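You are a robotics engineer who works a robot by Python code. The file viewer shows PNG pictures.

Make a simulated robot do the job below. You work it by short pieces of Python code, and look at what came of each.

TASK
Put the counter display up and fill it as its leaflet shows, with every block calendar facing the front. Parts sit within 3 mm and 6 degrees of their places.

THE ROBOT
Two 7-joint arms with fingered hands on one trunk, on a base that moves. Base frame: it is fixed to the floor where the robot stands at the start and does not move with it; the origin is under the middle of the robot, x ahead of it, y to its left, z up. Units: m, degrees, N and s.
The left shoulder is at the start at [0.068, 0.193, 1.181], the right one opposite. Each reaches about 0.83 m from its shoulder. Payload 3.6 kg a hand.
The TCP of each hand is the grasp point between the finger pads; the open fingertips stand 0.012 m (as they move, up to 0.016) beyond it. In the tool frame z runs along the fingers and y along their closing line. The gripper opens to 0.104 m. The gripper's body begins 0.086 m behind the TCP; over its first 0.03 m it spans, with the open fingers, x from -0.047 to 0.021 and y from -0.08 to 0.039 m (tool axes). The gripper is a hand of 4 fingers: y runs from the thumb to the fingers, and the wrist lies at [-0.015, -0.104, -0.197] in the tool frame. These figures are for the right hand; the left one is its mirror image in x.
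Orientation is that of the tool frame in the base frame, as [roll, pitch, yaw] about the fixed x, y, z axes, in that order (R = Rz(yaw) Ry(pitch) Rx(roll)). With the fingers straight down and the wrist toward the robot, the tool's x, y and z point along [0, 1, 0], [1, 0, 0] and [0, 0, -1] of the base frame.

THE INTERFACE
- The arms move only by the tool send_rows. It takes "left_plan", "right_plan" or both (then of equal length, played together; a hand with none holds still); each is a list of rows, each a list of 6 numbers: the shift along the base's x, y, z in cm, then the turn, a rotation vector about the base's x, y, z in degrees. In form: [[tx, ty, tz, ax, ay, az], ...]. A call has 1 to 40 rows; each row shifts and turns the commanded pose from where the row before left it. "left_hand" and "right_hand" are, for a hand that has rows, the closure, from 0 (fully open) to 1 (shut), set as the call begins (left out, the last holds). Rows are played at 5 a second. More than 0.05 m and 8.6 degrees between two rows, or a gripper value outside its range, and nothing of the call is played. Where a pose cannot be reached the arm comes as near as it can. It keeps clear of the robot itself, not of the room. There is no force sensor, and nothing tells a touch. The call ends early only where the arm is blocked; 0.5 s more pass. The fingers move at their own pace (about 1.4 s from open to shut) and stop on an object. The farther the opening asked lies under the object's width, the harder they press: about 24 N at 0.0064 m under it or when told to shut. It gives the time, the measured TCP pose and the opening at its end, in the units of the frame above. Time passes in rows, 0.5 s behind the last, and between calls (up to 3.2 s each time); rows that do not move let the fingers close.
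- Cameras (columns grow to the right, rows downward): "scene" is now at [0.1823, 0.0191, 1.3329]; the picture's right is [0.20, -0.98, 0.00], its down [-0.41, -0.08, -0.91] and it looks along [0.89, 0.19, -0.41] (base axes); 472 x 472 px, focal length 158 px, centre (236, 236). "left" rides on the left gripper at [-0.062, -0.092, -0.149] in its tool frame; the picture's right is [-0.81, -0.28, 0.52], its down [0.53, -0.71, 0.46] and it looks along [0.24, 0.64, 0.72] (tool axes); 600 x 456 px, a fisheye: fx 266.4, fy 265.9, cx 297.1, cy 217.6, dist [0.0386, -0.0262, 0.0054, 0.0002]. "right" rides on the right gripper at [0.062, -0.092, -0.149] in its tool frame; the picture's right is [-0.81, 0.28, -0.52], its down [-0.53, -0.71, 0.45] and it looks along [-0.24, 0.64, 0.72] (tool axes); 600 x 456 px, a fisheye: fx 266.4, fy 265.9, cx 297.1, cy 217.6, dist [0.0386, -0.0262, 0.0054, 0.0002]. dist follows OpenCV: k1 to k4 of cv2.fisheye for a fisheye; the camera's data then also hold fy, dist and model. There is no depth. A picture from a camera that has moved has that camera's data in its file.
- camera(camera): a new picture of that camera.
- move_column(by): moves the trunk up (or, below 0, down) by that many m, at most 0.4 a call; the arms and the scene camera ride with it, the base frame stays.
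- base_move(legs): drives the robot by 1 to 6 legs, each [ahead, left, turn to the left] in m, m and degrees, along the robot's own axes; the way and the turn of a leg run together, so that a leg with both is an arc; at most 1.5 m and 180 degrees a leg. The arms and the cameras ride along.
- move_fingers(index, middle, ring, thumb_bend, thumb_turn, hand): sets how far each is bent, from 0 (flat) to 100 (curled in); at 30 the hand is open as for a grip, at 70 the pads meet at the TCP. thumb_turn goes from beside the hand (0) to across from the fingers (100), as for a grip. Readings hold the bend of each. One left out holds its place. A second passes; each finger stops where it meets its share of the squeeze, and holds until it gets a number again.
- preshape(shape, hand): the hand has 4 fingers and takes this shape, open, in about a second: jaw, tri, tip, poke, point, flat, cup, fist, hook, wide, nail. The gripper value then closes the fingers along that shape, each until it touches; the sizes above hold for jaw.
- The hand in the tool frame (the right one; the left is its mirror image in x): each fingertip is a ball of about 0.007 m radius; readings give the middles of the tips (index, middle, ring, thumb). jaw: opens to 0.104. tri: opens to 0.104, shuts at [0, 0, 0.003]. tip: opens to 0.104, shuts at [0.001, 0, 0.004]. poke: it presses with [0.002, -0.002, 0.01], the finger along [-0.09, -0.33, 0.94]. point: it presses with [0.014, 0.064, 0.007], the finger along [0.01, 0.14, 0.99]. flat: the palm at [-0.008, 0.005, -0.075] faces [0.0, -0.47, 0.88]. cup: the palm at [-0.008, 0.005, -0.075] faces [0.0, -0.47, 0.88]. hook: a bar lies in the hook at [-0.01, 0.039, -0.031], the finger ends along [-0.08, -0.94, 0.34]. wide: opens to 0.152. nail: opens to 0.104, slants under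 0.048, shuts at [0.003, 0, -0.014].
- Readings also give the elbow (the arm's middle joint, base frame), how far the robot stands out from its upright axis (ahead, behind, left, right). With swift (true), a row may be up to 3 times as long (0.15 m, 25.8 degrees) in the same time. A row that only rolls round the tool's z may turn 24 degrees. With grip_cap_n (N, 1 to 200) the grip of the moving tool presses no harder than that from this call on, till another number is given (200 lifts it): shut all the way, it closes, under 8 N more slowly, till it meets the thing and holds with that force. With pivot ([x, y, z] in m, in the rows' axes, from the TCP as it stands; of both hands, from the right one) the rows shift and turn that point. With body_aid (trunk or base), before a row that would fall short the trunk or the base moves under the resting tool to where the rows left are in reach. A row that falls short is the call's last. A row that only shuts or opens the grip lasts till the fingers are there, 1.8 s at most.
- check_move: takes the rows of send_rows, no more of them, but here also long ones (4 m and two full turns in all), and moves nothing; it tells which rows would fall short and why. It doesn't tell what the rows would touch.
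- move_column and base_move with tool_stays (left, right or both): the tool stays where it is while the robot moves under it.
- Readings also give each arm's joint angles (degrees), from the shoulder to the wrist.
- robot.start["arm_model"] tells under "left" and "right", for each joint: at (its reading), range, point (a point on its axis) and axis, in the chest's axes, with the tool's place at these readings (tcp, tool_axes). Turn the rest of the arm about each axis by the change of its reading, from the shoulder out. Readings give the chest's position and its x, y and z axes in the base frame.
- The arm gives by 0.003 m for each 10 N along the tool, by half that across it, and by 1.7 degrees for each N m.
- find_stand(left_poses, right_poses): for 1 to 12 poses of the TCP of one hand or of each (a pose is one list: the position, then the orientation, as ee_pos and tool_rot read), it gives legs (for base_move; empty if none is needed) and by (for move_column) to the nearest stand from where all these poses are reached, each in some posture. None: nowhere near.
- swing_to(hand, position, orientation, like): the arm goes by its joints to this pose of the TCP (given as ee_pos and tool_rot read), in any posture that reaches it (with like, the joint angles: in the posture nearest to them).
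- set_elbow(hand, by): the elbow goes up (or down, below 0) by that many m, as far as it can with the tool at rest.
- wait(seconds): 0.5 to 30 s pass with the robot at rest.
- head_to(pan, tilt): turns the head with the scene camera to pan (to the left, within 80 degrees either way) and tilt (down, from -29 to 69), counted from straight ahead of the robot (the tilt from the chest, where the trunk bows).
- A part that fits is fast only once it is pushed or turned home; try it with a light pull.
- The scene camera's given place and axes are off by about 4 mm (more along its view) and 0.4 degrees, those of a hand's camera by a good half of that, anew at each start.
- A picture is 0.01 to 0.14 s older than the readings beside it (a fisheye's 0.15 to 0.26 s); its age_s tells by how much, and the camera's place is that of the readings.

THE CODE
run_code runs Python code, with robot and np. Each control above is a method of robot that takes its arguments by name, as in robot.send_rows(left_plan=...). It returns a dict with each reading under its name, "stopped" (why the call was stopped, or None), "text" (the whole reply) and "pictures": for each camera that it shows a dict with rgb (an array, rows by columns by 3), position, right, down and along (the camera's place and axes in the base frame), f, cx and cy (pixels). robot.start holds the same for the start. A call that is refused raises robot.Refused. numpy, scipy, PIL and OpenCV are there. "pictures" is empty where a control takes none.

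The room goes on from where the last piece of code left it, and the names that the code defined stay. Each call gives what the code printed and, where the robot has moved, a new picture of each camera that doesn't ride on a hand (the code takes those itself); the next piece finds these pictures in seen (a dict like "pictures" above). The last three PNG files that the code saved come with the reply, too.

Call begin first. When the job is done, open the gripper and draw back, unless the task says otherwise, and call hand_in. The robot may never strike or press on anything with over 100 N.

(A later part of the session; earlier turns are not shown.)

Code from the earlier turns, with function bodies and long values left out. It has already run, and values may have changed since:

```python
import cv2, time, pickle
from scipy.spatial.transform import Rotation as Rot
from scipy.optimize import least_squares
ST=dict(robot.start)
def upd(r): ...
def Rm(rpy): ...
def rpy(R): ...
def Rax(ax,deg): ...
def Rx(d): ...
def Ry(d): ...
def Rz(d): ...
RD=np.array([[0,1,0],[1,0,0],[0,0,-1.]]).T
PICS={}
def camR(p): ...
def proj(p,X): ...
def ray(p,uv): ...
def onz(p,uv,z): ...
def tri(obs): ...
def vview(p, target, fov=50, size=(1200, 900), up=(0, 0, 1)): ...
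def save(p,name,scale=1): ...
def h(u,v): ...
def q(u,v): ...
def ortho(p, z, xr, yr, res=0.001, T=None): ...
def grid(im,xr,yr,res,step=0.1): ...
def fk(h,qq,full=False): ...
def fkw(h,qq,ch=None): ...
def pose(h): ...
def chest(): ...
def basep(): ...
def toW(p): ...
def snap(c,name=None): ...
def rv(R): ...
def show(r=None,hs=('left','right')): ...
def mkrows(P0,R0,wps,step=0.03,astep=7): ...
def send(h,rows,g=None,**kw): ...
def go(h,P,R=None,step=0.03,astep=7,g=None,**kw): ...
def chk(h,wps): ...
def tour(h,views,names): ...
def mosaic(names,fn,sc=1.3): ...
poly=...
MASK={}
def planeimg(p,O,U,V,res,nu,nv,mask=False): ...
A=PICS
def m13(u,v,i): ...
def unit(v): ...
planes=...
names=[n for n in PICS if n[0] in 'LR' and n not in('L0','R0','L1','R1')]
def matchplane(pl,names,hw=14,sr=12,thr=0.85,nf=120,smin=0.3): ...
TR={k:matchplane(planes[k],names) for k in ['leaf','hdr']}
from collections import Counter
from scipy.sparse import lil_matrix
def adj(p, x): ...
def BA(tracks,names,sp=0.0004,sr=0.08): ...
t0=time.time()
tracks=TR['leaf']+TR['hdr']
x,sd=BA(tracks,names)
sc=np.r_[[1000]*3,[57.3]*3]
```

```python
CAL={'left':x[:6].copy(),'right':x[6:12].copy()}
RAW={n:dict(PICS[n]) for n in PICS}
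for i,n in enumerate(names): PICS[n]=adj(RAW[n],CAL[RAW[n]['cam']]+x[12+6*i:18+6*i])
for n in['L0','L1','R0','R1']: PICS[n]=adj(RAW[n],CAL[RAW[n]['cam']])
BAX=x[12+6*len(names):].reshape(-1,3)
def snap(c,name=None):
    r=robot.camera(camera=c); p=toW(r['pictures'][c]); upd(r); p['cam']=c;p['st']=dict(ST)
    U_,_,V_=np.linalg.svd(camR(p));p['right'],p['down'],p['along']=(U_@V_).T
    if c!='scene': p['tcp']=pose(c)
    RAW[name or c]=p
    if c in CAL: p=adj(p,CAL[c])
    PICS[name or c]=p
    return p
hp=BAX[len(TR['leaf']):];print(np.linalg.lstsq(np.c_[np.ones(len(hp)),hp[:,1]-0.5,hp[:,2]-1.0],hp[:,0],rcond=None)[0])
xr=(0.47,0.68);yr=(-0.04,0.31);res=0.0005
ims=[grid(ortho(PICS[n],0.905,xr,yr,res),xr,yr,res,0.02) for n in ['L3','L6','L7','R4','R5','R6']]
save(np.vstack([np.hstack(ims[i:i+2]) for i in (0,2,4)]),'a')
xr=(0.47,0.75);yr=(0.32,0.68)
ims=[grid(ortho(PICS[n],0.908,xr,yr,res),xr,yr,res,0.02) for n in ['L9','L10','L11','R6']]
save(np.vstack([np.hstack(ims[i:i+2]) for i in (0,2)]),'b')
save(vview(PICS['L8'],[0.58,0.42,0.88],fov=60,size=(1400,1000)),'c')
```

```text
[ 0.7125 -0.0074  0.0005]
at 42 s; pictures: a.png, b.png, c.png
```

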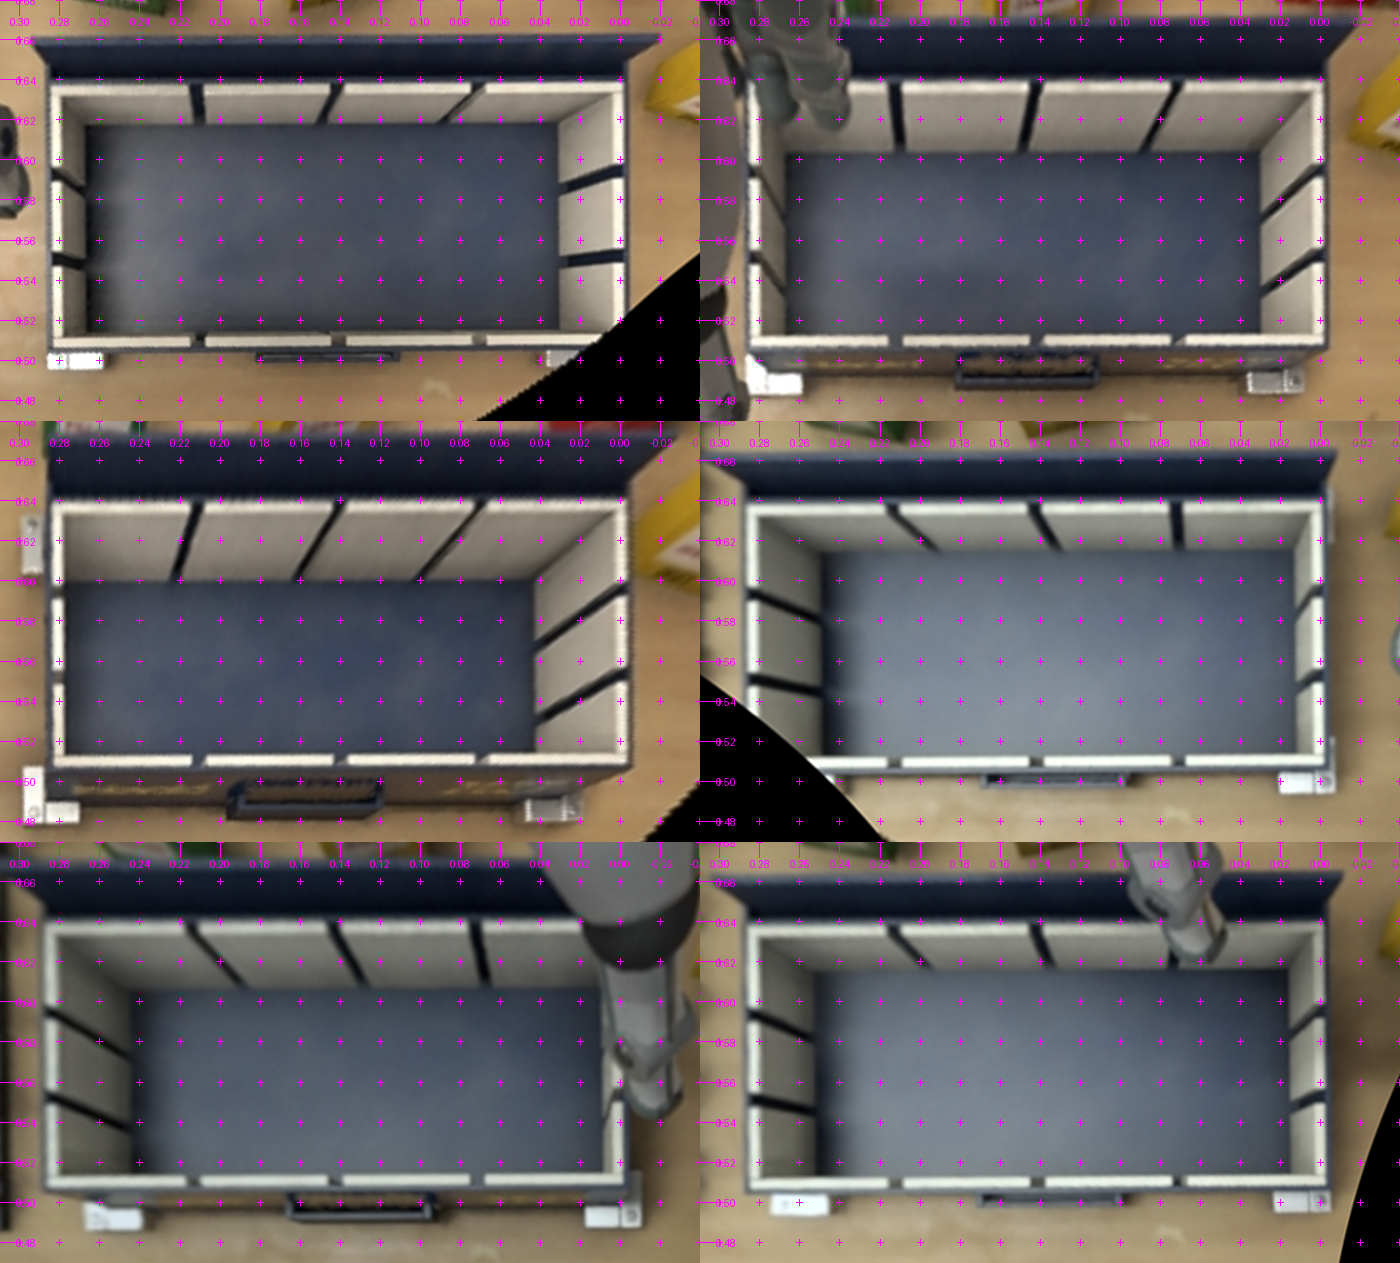

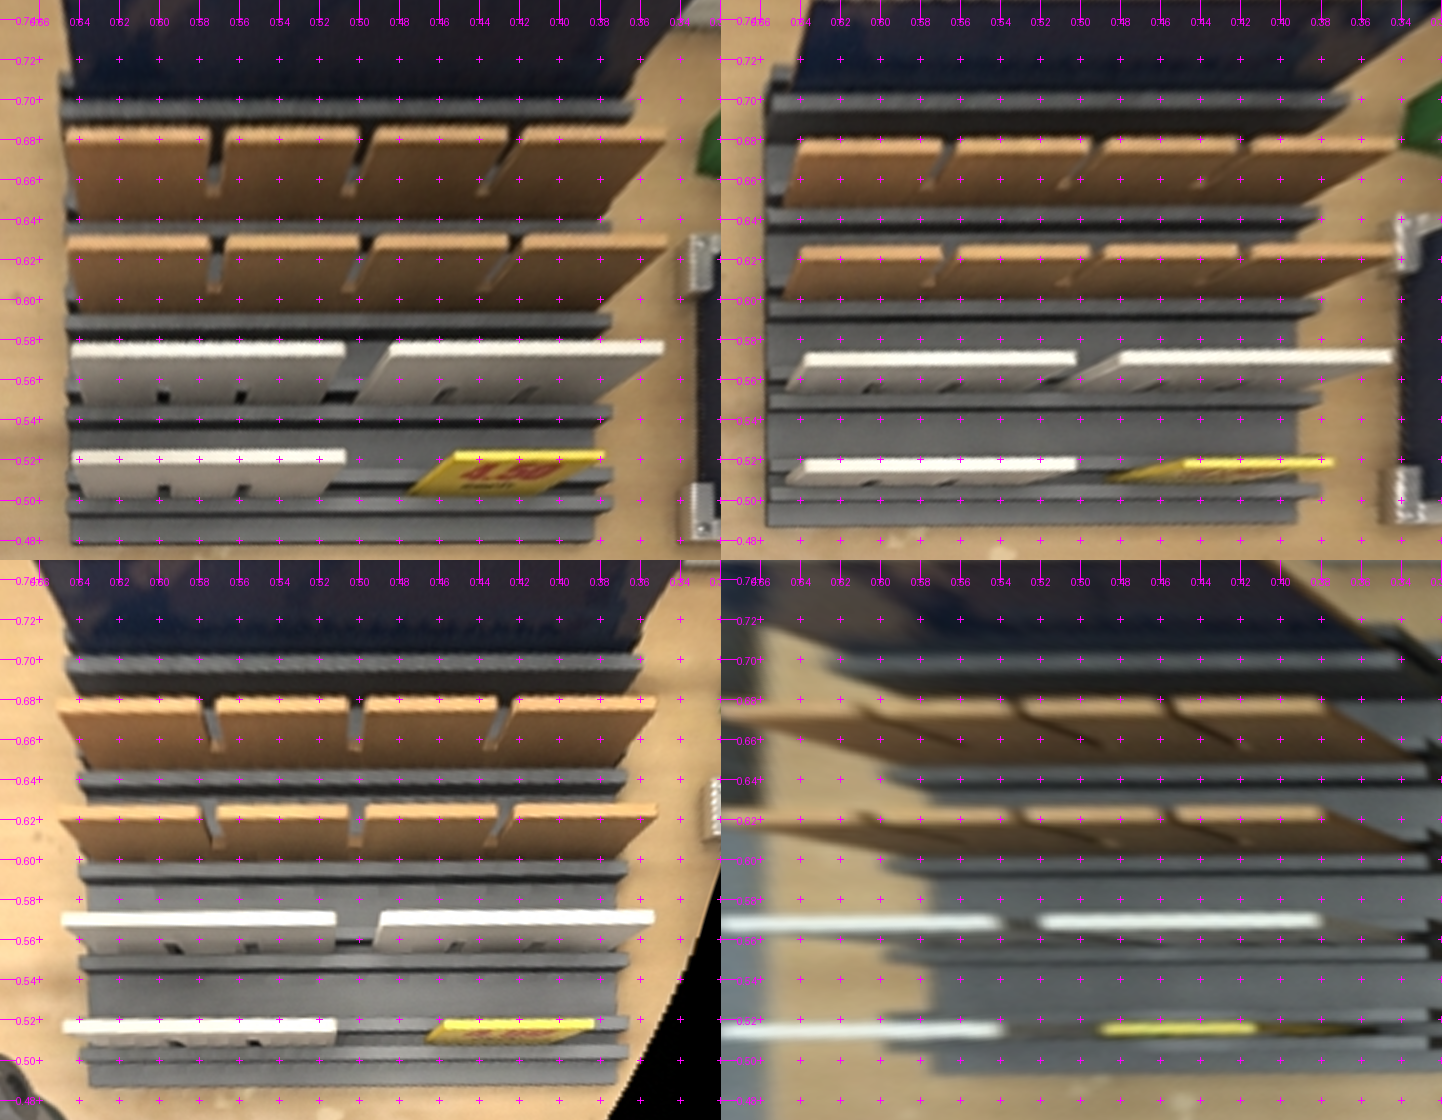

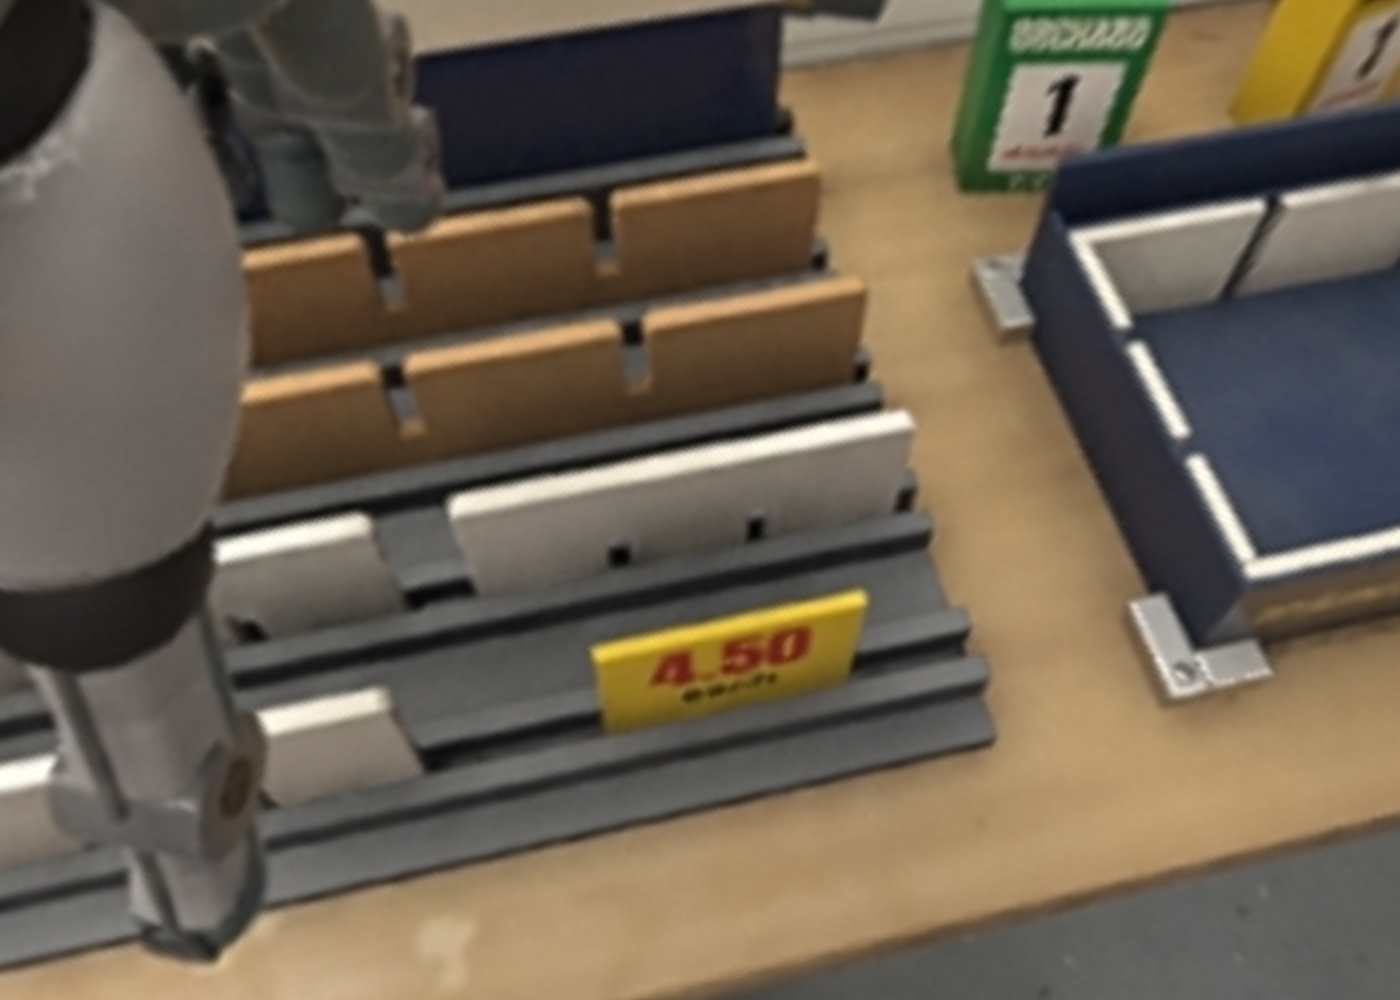

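```python
from scipy.ndimage import map_coordinates,gaussian_filter
def chan(p,w):
    key=('ch',tuple(w))
    if key not in p: p[key]=gaussian_filter(p['rgb'].astype(float)@np.array(w),0.5)
    return p[key]
def rect(C,U,V,hu,hv,which='1111',m=0.001):
    # edges: (A,B,outward)
    E=[]
    if which[0]=='1':E.append((C+hu*U-(hv-m)*V,C+hu*U+(hv-m)*V,U))
    if which[1]=='1':E.append((C-hu*U-(hv-m)*V,C-hu*U+(hv-m)*V,-U))
    if which[2]=='1':E.append((C+hv*V-(hu-m)*U,C+hv*V+(hu-m)*U,V))
    if which[3]=='1':E.append((C-hv*V-(hu-m)*U,C-hv*V+(hu-m)*U,-V))
    return E
def edgefit(model,x0,pics,w=(.33,.34,.33),wins=(4,2.5,1.5,1.5),prior=None,ds=0.004,gmin=6,pol=1,free=None,verbose=True,masks=None):
    x=np.array(x0,float);E=model(x);ns=[max(3,int(np.linalg.norm(e[1]-e[0])/ds)) for e in E]
    def samp(x):
        E=model(x);P=[];T=[];N=[]
        for e,n in zip(E,ns):
            t=(np.arange(n)+.5)/n;P.append(e[0]+t[:,None]*(e[1]-e[0]));T.append(np.tile(unit(e[1]-e[0]),(n,1)));N.append(np.tile(e[2],(n,1)))
        return np.vstack(P),np.vstack(T),np.vstack(N)
    sig=np.array(prior if prior is not None else [1.0]*len(x))
    for win in wins:
        P,T,N=samp(x);O=[]
        for ip,p in enumerate(pics):
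            uv=proj(p,P);t=proj(p,P+1e-4*T)-uv;t/=np.linalg.norm(t,axis=1)[:,None];n=np.c_[t[:,1],-t[:,0]]
            n*=np.sign(((proj(p,P+1e-4*N)-uv)*n).sum(1))[:,None]
            H,W=p['rgb'].shape[:2];ui=np.clip(uv.round().astype(int),0,[W-1,H-1])
            M=masks[ip] if masks is not None else MASK.get(p['cam'])
            ok=(M[ui[:,1],ui[:,0]]>0) if M is not None else np.ones(len(uv),bool)
            s=np.arange(-win-.5,win+.51,0.125);Q=uv[:,None]+s[None,:,None]*n[:,None]
            if pol==0:
                G=0
                for ww in np.eye(3):
                    I=map_coordinates(chan(p,ww),[Q[...,1],Q[...,0]],order=3,mode='nearest');G=G+(I[:,:-8]-I[:,8:])**2
                G=np.sqrt(G/3)
            else:
                I=map_coordinates(chan(p,w),[Q[...,1],Q[...,0]],order=3,mode='nearest');G=pol*(I[:,:-8]-I[:,8:])
            k=G.argmax(1);g=G.max(1);ok&=(g>gmin)&(k>0)&(k<G.shape[1]-1)
            O.append((np.where(ok)[0],(uv+s[4:-4][k][:,None]*n)[ok],n[ok]))
        def f(x,sep=False):
            P=samp(x)[0];o=[((proj(p,P[i])-m)*n).sum(1) if len(i) else np.zeros(0) for p,(i,m,n) in zip(pics,O)]
            if sep:return o
            return np.r_[np.concatenate(o),0.3*(x-x0)/sig]
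        s_=least_squares(f,x,loss='soft_l1',f_scale=0.3,x_scale='jac');x=s_.x
    if verbose: print('n,med|e|',[(len(o),round(float(np.median(np.abs(o))),2) if len(o) else None) for o in f(x,True)])
    return x
def overlay(p,E,target,fov=50,size=(900,700),up=(0,0,1),col=(255,0,255)):
    v=vview(p,target,fov,size,up);im=v['rgb'].copy()
    for e in E:
        a=proj(v,[e[0],e[1]])
        if np.abs(a).max()<1e4: cv2.line(im,tuple((a[0]*16).astype(int)),tuple((a[1]*16).astype(int)),col,1,cv2.LINE_AA,4)
    return im
ex,ey,ez=np.eye(3)
def traymodel(x):
    cx,cy,z,yaw,hx,hy,t,sw,px,py=x;U=Rz(yaw)@ex;V=Rz(yaw)@ey;C=np.array([cx,cy,z]);E=[]
    ys=[-hy,-py-sw/2,-py+sw/2,-sw/2,sw/2,py-sw/2,py+sw/2,hy]
    xs=[-hx,-px/2-sw/2,-px/2+sw/2,px/2-sw/2,px/2+sw/2,hx]
    for s in(-1,1):
        for i in range(4):
            a,b=ys[2*i],ys[2*i+1]
            if i==0:a+=t
            if i==3:b-=t
            E+=rect(C+s*(hx-t/2)*U+(a+b)/2*V,U,V,t/2,(b-a)/2,'11'+('1' if i<3 else '0')+('1' if i>0 else '0'))
        for i in range(3):
            a,b=xs[2*i],xs[2*i+1]
            if i==0:a+=t
            if i==2:b-=t
            E+=rect(C+s*(hy-t/2)*V+(a+b)/2*U,U,V,(b-a)/2,t/2,('1' if i<2 else '0')+('1' if i>0 else '0')+'11')
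    return E
tx0=[0.5735,0.1415,0.906,0,0.066,0.143,0.005,0.007,0.043,0.0705]
TX=edgefit(traymodel,tx0,[PICS[n] for n in['L3','L6','L7','L8','R4','R5','R6','R7']]);print(TX)
print(edgefit(traymodel,TX,[PICS[n] for n in['L3','L6','L7','L8']]))
print(edgefit(traymodel,TX,[PICS[n] for n in['R4','R5','R6','R7']]))
save(np.hstack([overlay(PICS[n],traymodel(TX),TX[:3],70,(900,700)) for n in['L7','R4']]),'a')
def topmodel(x):
    cx,cy,z,yaw,hl,t=x;return rect(np.array([cx,cy,z]),Rz(yaw)@ex,Rz(yaw)@ey,t/2,hl)
def longmodel(x):
    cx,cy,z,yaw,hl,t,sw,py=x;U=Rz(yaw)@ex;V=Rz(yaw)@ey;C=np.array([cx,cy,z]);E=[]
    ys=[-hl,-py-sw/2,-py+sw/2,-sw/2,sw/2,py-sw/2,py+sw/2,hl]
    for i in range(4):
        a,b=ys[2*i],ys[2*i+1];E+=rect(C+(a+b)/2*V,U,V,t/2,(b-a)/2)
    return E
def o2(n,u,v,ox,oy):
    X=np.array([0.75-(v-oy)*0.0005,0.68-(u-ox)*0.0005,0.908]);return (PICS[n],proj(PICS[n],X)[0])
print(tri([o2('L9',345,456,0,0),o2('L10',1076,464,721,0),o2('L11',336,1026,0,560),o2('R6',1001,1030,721,560)]))
print(tri([o2('L9',366,241,0,0),o2('L10',1097,251,721,0),o2('L11',357,811,0,560),o2('R6',1022,815,721,560)]))
print(tri([o2('L9',604,455,0,0),o2('L10',1334,462,721,0),o2('L11',594,1024,0,560),o2('R6',1256,1028,721,560)]))
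```

```text
n,med|e| [(352, 0.37), (305, 0.5), (395, 0.12), (388, 0.13), (358, 0.13), (335, 0.38), (358, 0.25), (346, 0.25)]
[0.5727 0.1416 0.9073 0.3226 0.0653 0.1424 0.0053 0.0069 0.0422 0.0701]
n,med|e| [(351, 0.13), (305, 0.25), (395, 0.12), (388, 0.12)]
[0.5723 0.1419 0.9075 0.2616 0.0653 0.1419 0.0052 0.007  0.0422 0.0699]
n,med|e| [(357, 0.13), (335, 0.25), (358, 0.13), (346, 0.25)]
[0.5727 0.1414 0.908  0.3491 0.0652 0.1423 0.0053 0.0068 0.042  0.0701]
(array([0.515 , 0.5125, 0.9245]), [[0.3, 0.2], [0.2, 0.1], [-0.1, -0.5], [0.1, -0.0]])
(array([0.6162, 0.5027, 0.9247]), [[0.3, 0.2], [0.1, 0.1], [-0.2, -0.1], [0.3, -0.1]])
(array([0.5156, 0.3911, 0.9257]), [[-0.0, -0.2], [0.3, 0.1], [-0.2, -0.4], [-0.1, 0.1]])
at 42 s; pictures: a.png
```

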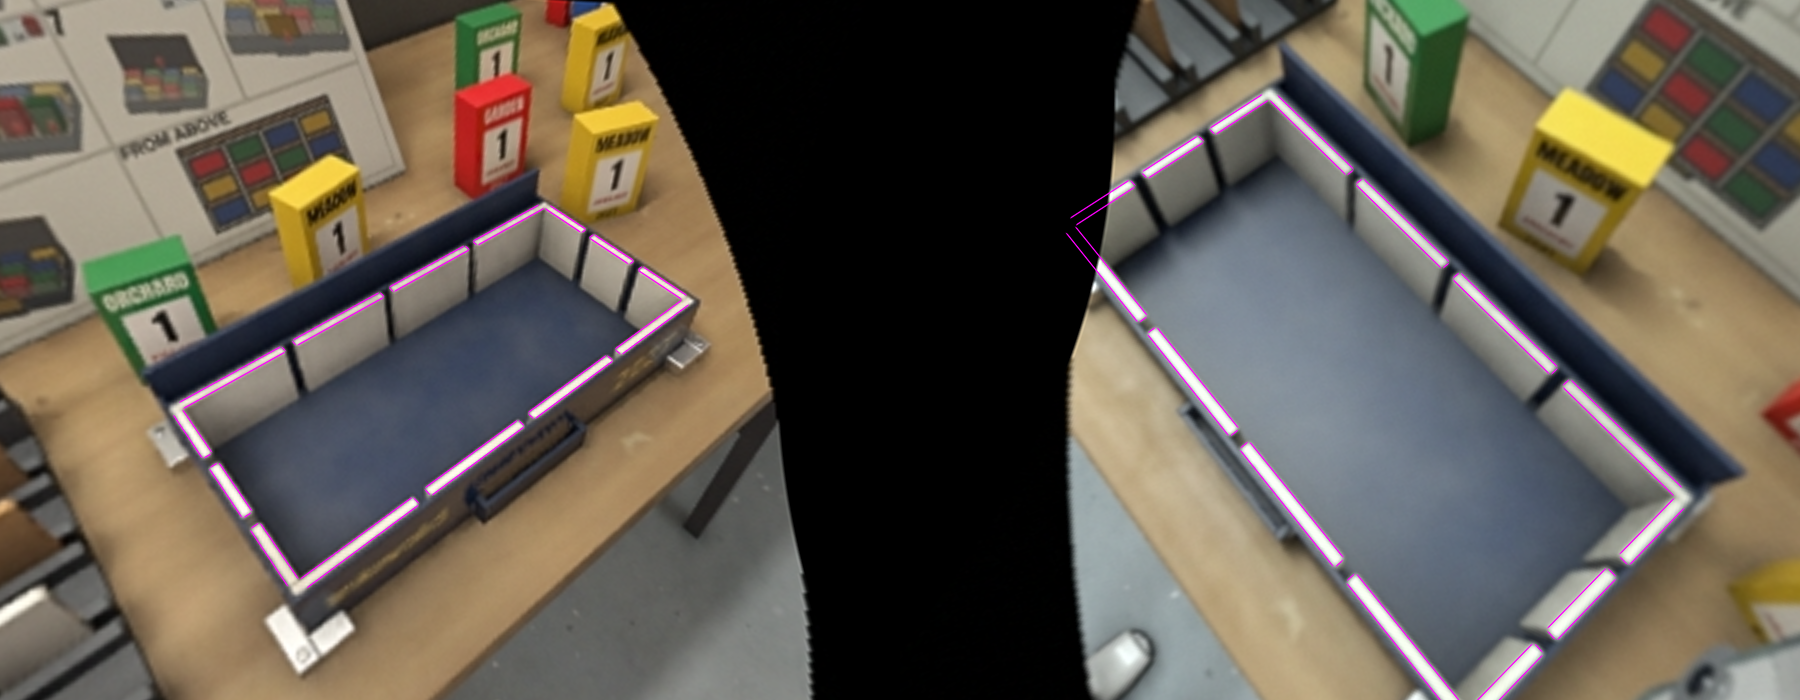

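```python
rp=[PICS[n] for n in['L7','L8','L9','L10','L11','L12','R6','R7']]
D={}
D['long1']=edgefit(longmodel,[0.6162,0.5027,0.9247,0.3,0.141,0.005,0.007,0.07],rp,wins=(3,2,1.5,1.5))
D['long2']=edgefit(longmodel,[0.6662,0.5027,0.9247,0.3,0.141,0.005,0.007,0.07],rp,wins=(3,2,1.5,1.5))
D['s1']=edgefit(topmodel,[0.515,0.5765,0.9247,0.3,0.064,0.005],rp,wins=(3,2,1.5,1.5))
D['s2']=edgefit(topmodel,[0.566,0.5765,0.9247,0.3,0.064,0.005],rp,wins=(3,2,1.5,1.5))
D['s3']=edgefit(topmodel,[0.566,0.4265,0.9247,0.3,0.064,0.005],rp,wins=(3,2,1.5,1.5))
D['tag']=edgefit(topmodel,[0.5156,0.426,0.9257,0.3,0.035,0.004],rp,wins=(3,2,1.5,1.5))
for k in D:print(k,D[k])
E=longmodel(D['long1'])+longmodel(D['long2'])+sum([topmodel(D[k]) for k in['s1','s2','s3','tag']],[])
save(np.hstack([overlay(PICS[n],E,[0.6,0.5,0.9],70,(900,700)) for n in['L9','L11']]),'a')
# front-plane views
def frontview(p,x,yr,zr,res=0.0004):
    im=planeimg(p,np.array([x,yr[1],zr[1]]),-ey,-ez,res,int((yr[1]-yr[0])/res),int((zr[1]-zr[0])/res))
    return grid(im,zr,yr,res,0.02)
ims=[frontview(PICS[n],0.513,(0.33,0.67),(0.83,0.95)) for n in['L12','L8','R7']]
ims2=[frontview(PICS[n],0.6137,(0.33,0.67),(0.83,0.95)) for n in['L12','L9','R7']]
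save(np.hstack([np.vstack(ims),np.vstack(ims2)]),'b')
save(np.hstack([vview(PICS['R6'],[0.6,0.38,0.9],50,(900,700))['rgb'],vview(PICS['L10'],[0.62,0.62,0.9],60,(900,700))['rgb']]),'c')
```

```text
n,med|e| [(7, 0.38), (80, 0.12), (148, 0.12), (147, 0.12), (145, 0.13), (139, 0.12), (133, 0.13), (146, 0.19)]
n,med|e| [(3, 0.51), (54, 0.13), (147, 0.12), (147, 0.13), (147, 0.13), (140, 0.24), (136, 0.13), (139, 0.13)]
n,med|e| [(67, 0.12), (26, 0.01), (68, 0.12), (68, 0.13), (68, 0.25), (39, 0.13), (68, 0.12), (54, 0.13)]
n,med|e| [(0, None), (18, 0.13), (68, 0.12), (68, 0.13), (68, 0.13), (50, 0.12), (68, 0.13), (68, 0.06)]
n,med|e| [(21, 0.12), (68, 0.12), (68, 0.13), (68, 0.13), (68, 0.25), (68, 0.11), (68, 0.12), (65, 0.12)]
n,med|e| [(7, 0.01), (40, 0.13), (40, 0.13), (40, 0.25), (40, 0.25), (40, 0.12), (40, 0.12), (40, 0.25)]
long1 [0.6157 0.5027 0.9259 0.2438 0.1411 0.0065 0.0075 0.0699]
long2 [0.6661 0.503  0.9259 0.2437 0.1414 0.0069 0.0073 0.0699]
s1 [0.5148 0.5768 0.9262 0.3243 0.0644 0.0064]
s2 [0.5649 0.5773 0.9264 0.2764 0.0644 0.0066]
s3 [0.5658 0.4274 0.9259 0.2883 0.0643 0.0066]
tag [0.5155 0.4268 0.926  0.4385 0.0352 0.0042]
at 42 s; pictures: a.png, b.png, c.png
```

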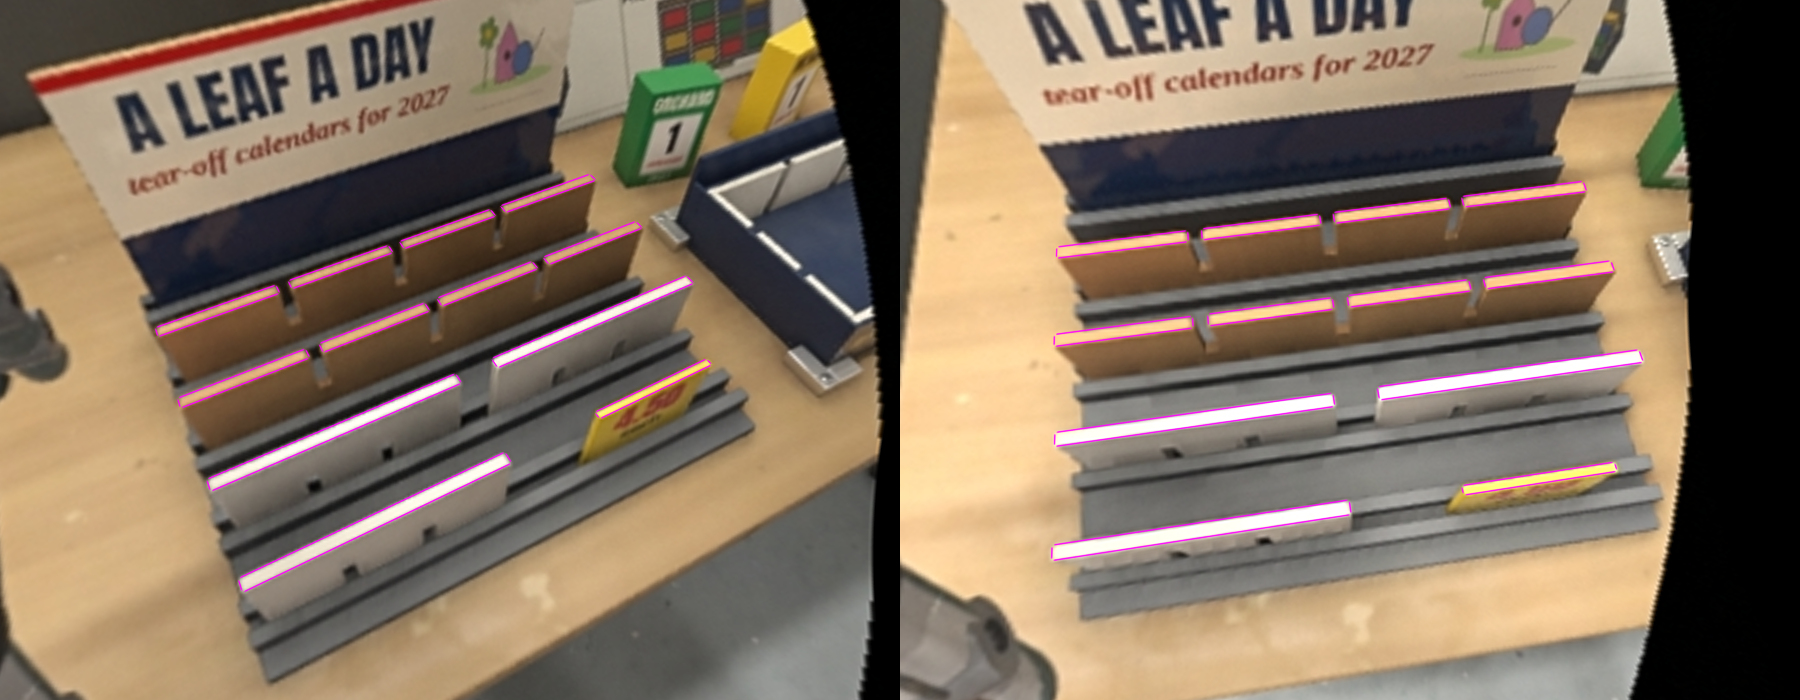

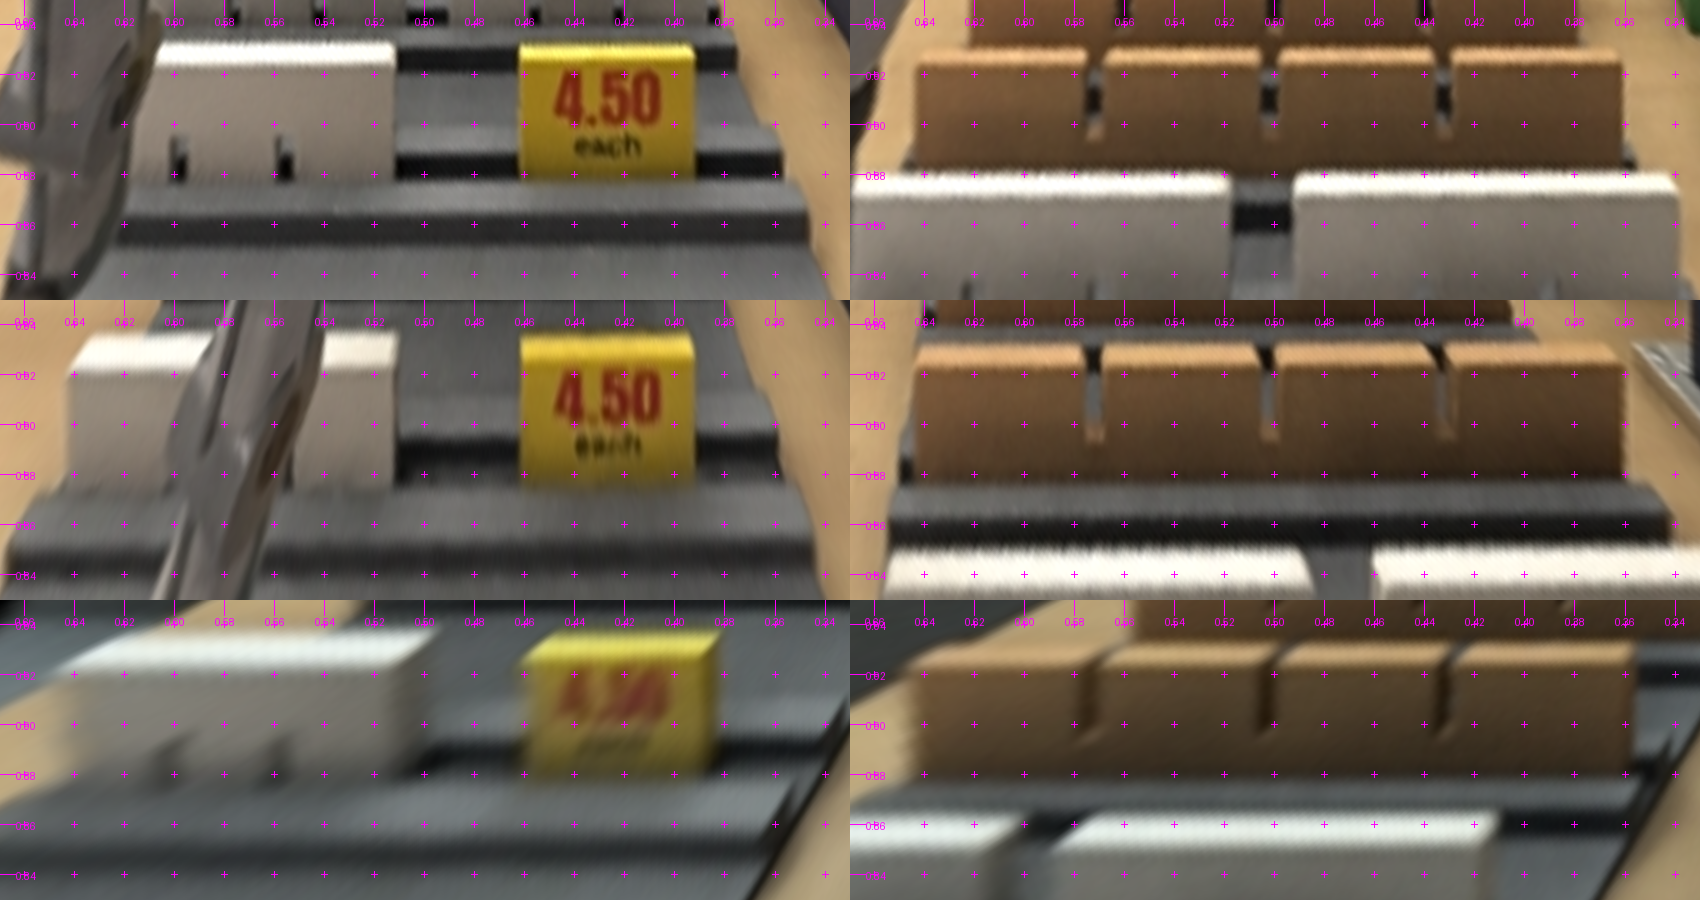

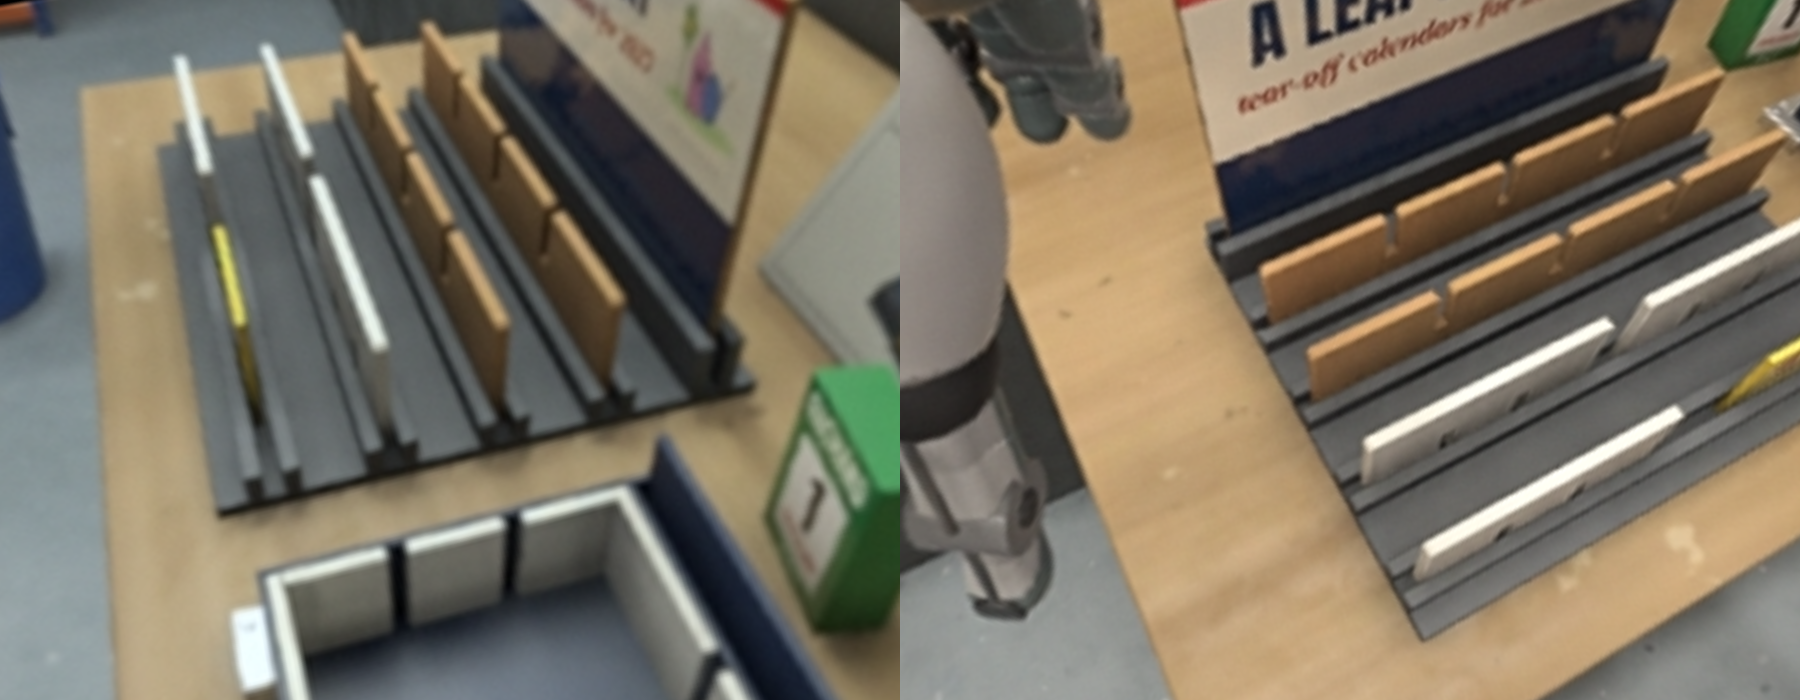

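```python
A=PICS
print('yellow top',tri([(A['L3'],h(857,308)),(A['L6'],h(636,186)),(A['L7'],h(845,148))]))
print('yellow bot',tri([(A['L3'],h(818,437)),(A['L2'],h(1097,594))]))
print('table FL',tri([(A['L7'],h(364,810)),(A['L8'],h(517,877)),(A['L6'],h(325,883))]))
print('tray floor BR',tri([(A['L3'],h(1057,385)),(A['L6'],h(835,221)),(A['L7'],h(1007,211)),(A['L8'],h(987,137))]))
xr=(0.44,1.0);yr=(-0.52,0.36);res=0.001
ims=[grid(ortho(PICS[n],0.945,xr,yr,res),xr,yr,res,0.05) for n in ['R2','R3','R4','L3']]
save(np.vstack([np.hstack(ims[i:i+2]) for i in (0,2)]),'a')
```

```text
yellow top (array([0.7097, 0.1069, 0.9427]), [[-0.1, 0.1], [0.6, 0.4], [-0.4, -0.5]])
yellow bot (array([0.7013, 0.1585, 0.8575]), [[-0.0, 0.1], [0.0, -0.1]])
table FL (array([0.4467, 0.7585, 0.8555]), [[0.8, -0.0], [-0.6, -0.3], [-0.2, 0.4]])
tray floor BR (array([0.6323, 0.005 , 0.8612]), [[-0.0, 0.1], [0.1, -0.2], [-0.0, 0.2], [-0.1, -0.1]])
at 42 s; pictures: a.png
```

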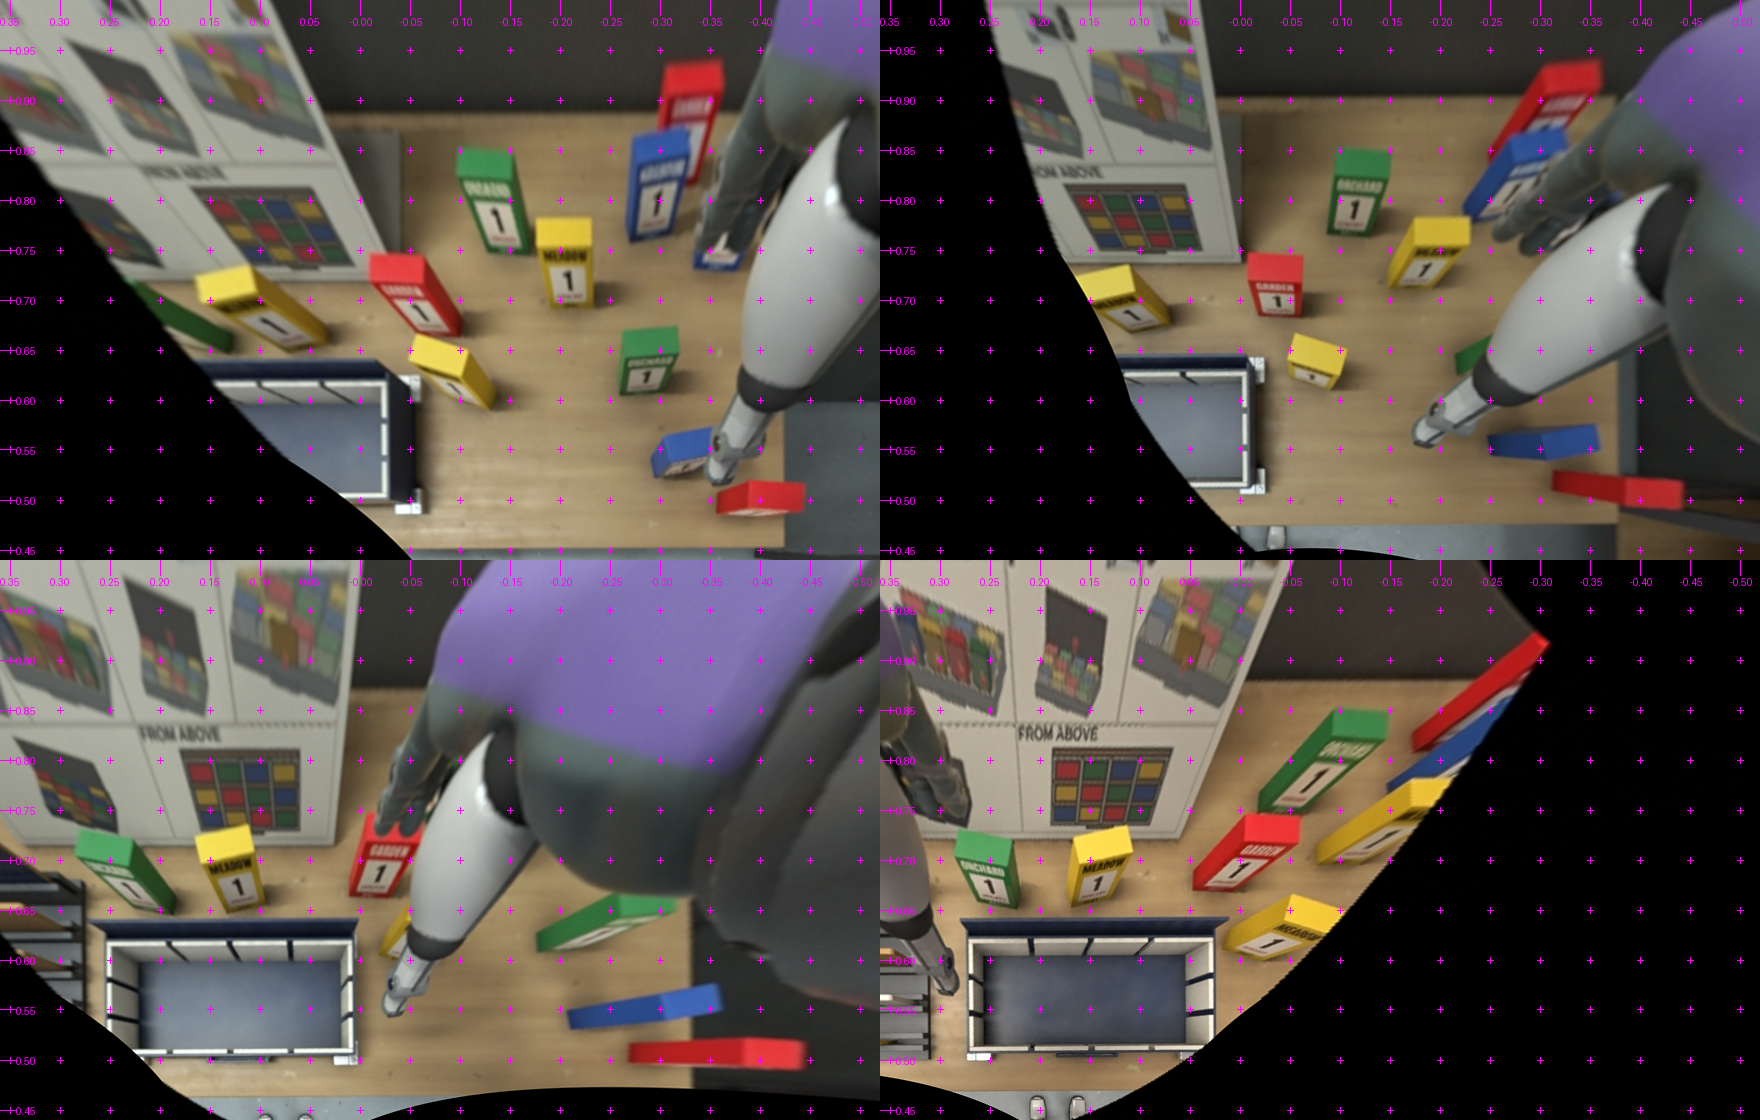

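```python
def caltop(x):
    cx,cy,z,yaw,hx,hy=x;return rect(np.array([cx,cy,z]),Rz(yaw)@ex,Rz(yaw)@ey,hx,hy,m=0.002)
CI={'G1':(0.713,0.257,-8),'Y1':(0.717,0.137,11),'R1':(0.733,-0.036,-3),'Y2':(0.646,-0.078,-13),'G2':(0.837,-0.123,-3),'Y3':(0.770,-0.204,0),'B1':(0.856,-0.3,8),'R2':(0.925,-0.333,5),'G3':(0.659,-0.289,4),'B3':(0.559,-0.332,11),'R3':(0.505,-0.414,-3)}
CP={}
cp=[PICS[n] for n in['L2','L3','L6','L7','R2','R3','R4','R5','R6']]
for k,v in CI.items():
    CP[k]=edgefit(caltop,[v[0],v[1],0.943,v[2],0.014,0.0275],cp,pol=0,prior=[.01,.01,.002,10,.001,.001],wins=(3,2,1.5,1.5),verbose=False);print(k,CP[k])
# hand profile: left hand as a model in free air, right camera looks from the side
r=go('right',[0.50,0.02,1.12],Rz(40)@RD);show(r,['right'])
r=go('left',[0.48,0.36,1.14],RD);show(r,['left'])
upd(robot.preshape(shape='tri',hand='left'))
for g in [0.5,0.7,0.8,0.94]:
    r=send('left',[[0]*6],g=g);print(g,ST['left_gripper_width'],ST['left_bend'],ST['left_fingertips'])
p=snap('right','hp1');save(p,'a',2)
```

```text
G1 [  0.7132   0.2585   0.9427 -11.1766   0.0155   0.028 ]
Y1 [ 0.7177  0.1367  0.943  12.9981  0.0143  0.028 ]
R1 [ 0.7327 -0.0345  0.9425 -2.401   0.0159  0.0279]
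Y2 [  0.6465  -0.0771   0.9428 -17.7165   0.0143   0.028 ]
G2 [ 0.8368 -0.1229  0.9428 -4.1241  0.0167  0.0278]
Y3 [ 0.7703 -0.203   0.9426  0.7038  0.0148  0.0281]
B1 [ 0.8573 -0.3019  0.9419 13.1817  0.0173  0.0284]
R2 [ 0.9235 -0.3342  0.9426  5.9132  0.0177  0.0292]
G3 [ 0.6581 -0.2904  0.9433  4.9313  0.0153  0.0283]
B3 [ 0.5582 -0.3347  0.9408 12.0323  0.0142  0.0281]
R3 [ 0.5063 -0.4177  0.942  -3.2327  0.0149  0.0285]
right [0.502  0.0198 1.119 ] rot [-0.1 -0.3 40.1] w 0.1039 q [75.3, 55.9, -53.5, 134.0, -111.4, 78.2, -148.7] el [ 0.32 -0.31  1.22]
base [0.1231 0.1279 0.    ] chest [0.1233 0.13   1.2967] t 43.4
left [0.4628 0.4689 1.1068] rot [  0.2 -11.3   0.1] w 0.1039 q [-20.3, 59.7, 44.9, 144.0, 55.8, -73.4, 30.7] el [0.09 0.6  1.16]
base [0.1231 0.1279 0.    ] chest [0.123  0.1285 1.2948] t 44.5
0.5 0.051 [50.0, 50.0, 95.0, 50.0, 100.0] [[-0.0093, 0.0317, 0.0035], [0.0093, 0.0327, 0.0034], [0.0253, -0.0072, -0.0554], [0.0004, -0.0335, 0.003]]
0.7 0.0321 [59.0, 58.0, 95.0, 57.0, 100.0] [[-0.0084, 0.021, 0.0031], [0.0096, 0.023, 0.0037], [0.0253, -0.0072, -0.0554], [0.0, -0.024, 0.0027]]
0.8 0.0194 [63.0, 63.0, 95.0, 63.0, 100.0] [[-0.0085, 0.0166, 0.004], [0.009, 0.0163, 0.0041], [0.0253, -0.0072, -0.0554], [0.0003, -0.0178, 0.0017]]
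0.94 0.006 [67.0, 67.0, 95.0, 68.0, 100.0] [[-0.009, 0.0095, 0.004], [0.0088, 0.0106, 0.0038], [0.0253, -0.0072, -0.0554], [-0.0002, -0.0106, 0.0034]]
at 51 s; pictures: scene, a.png
```

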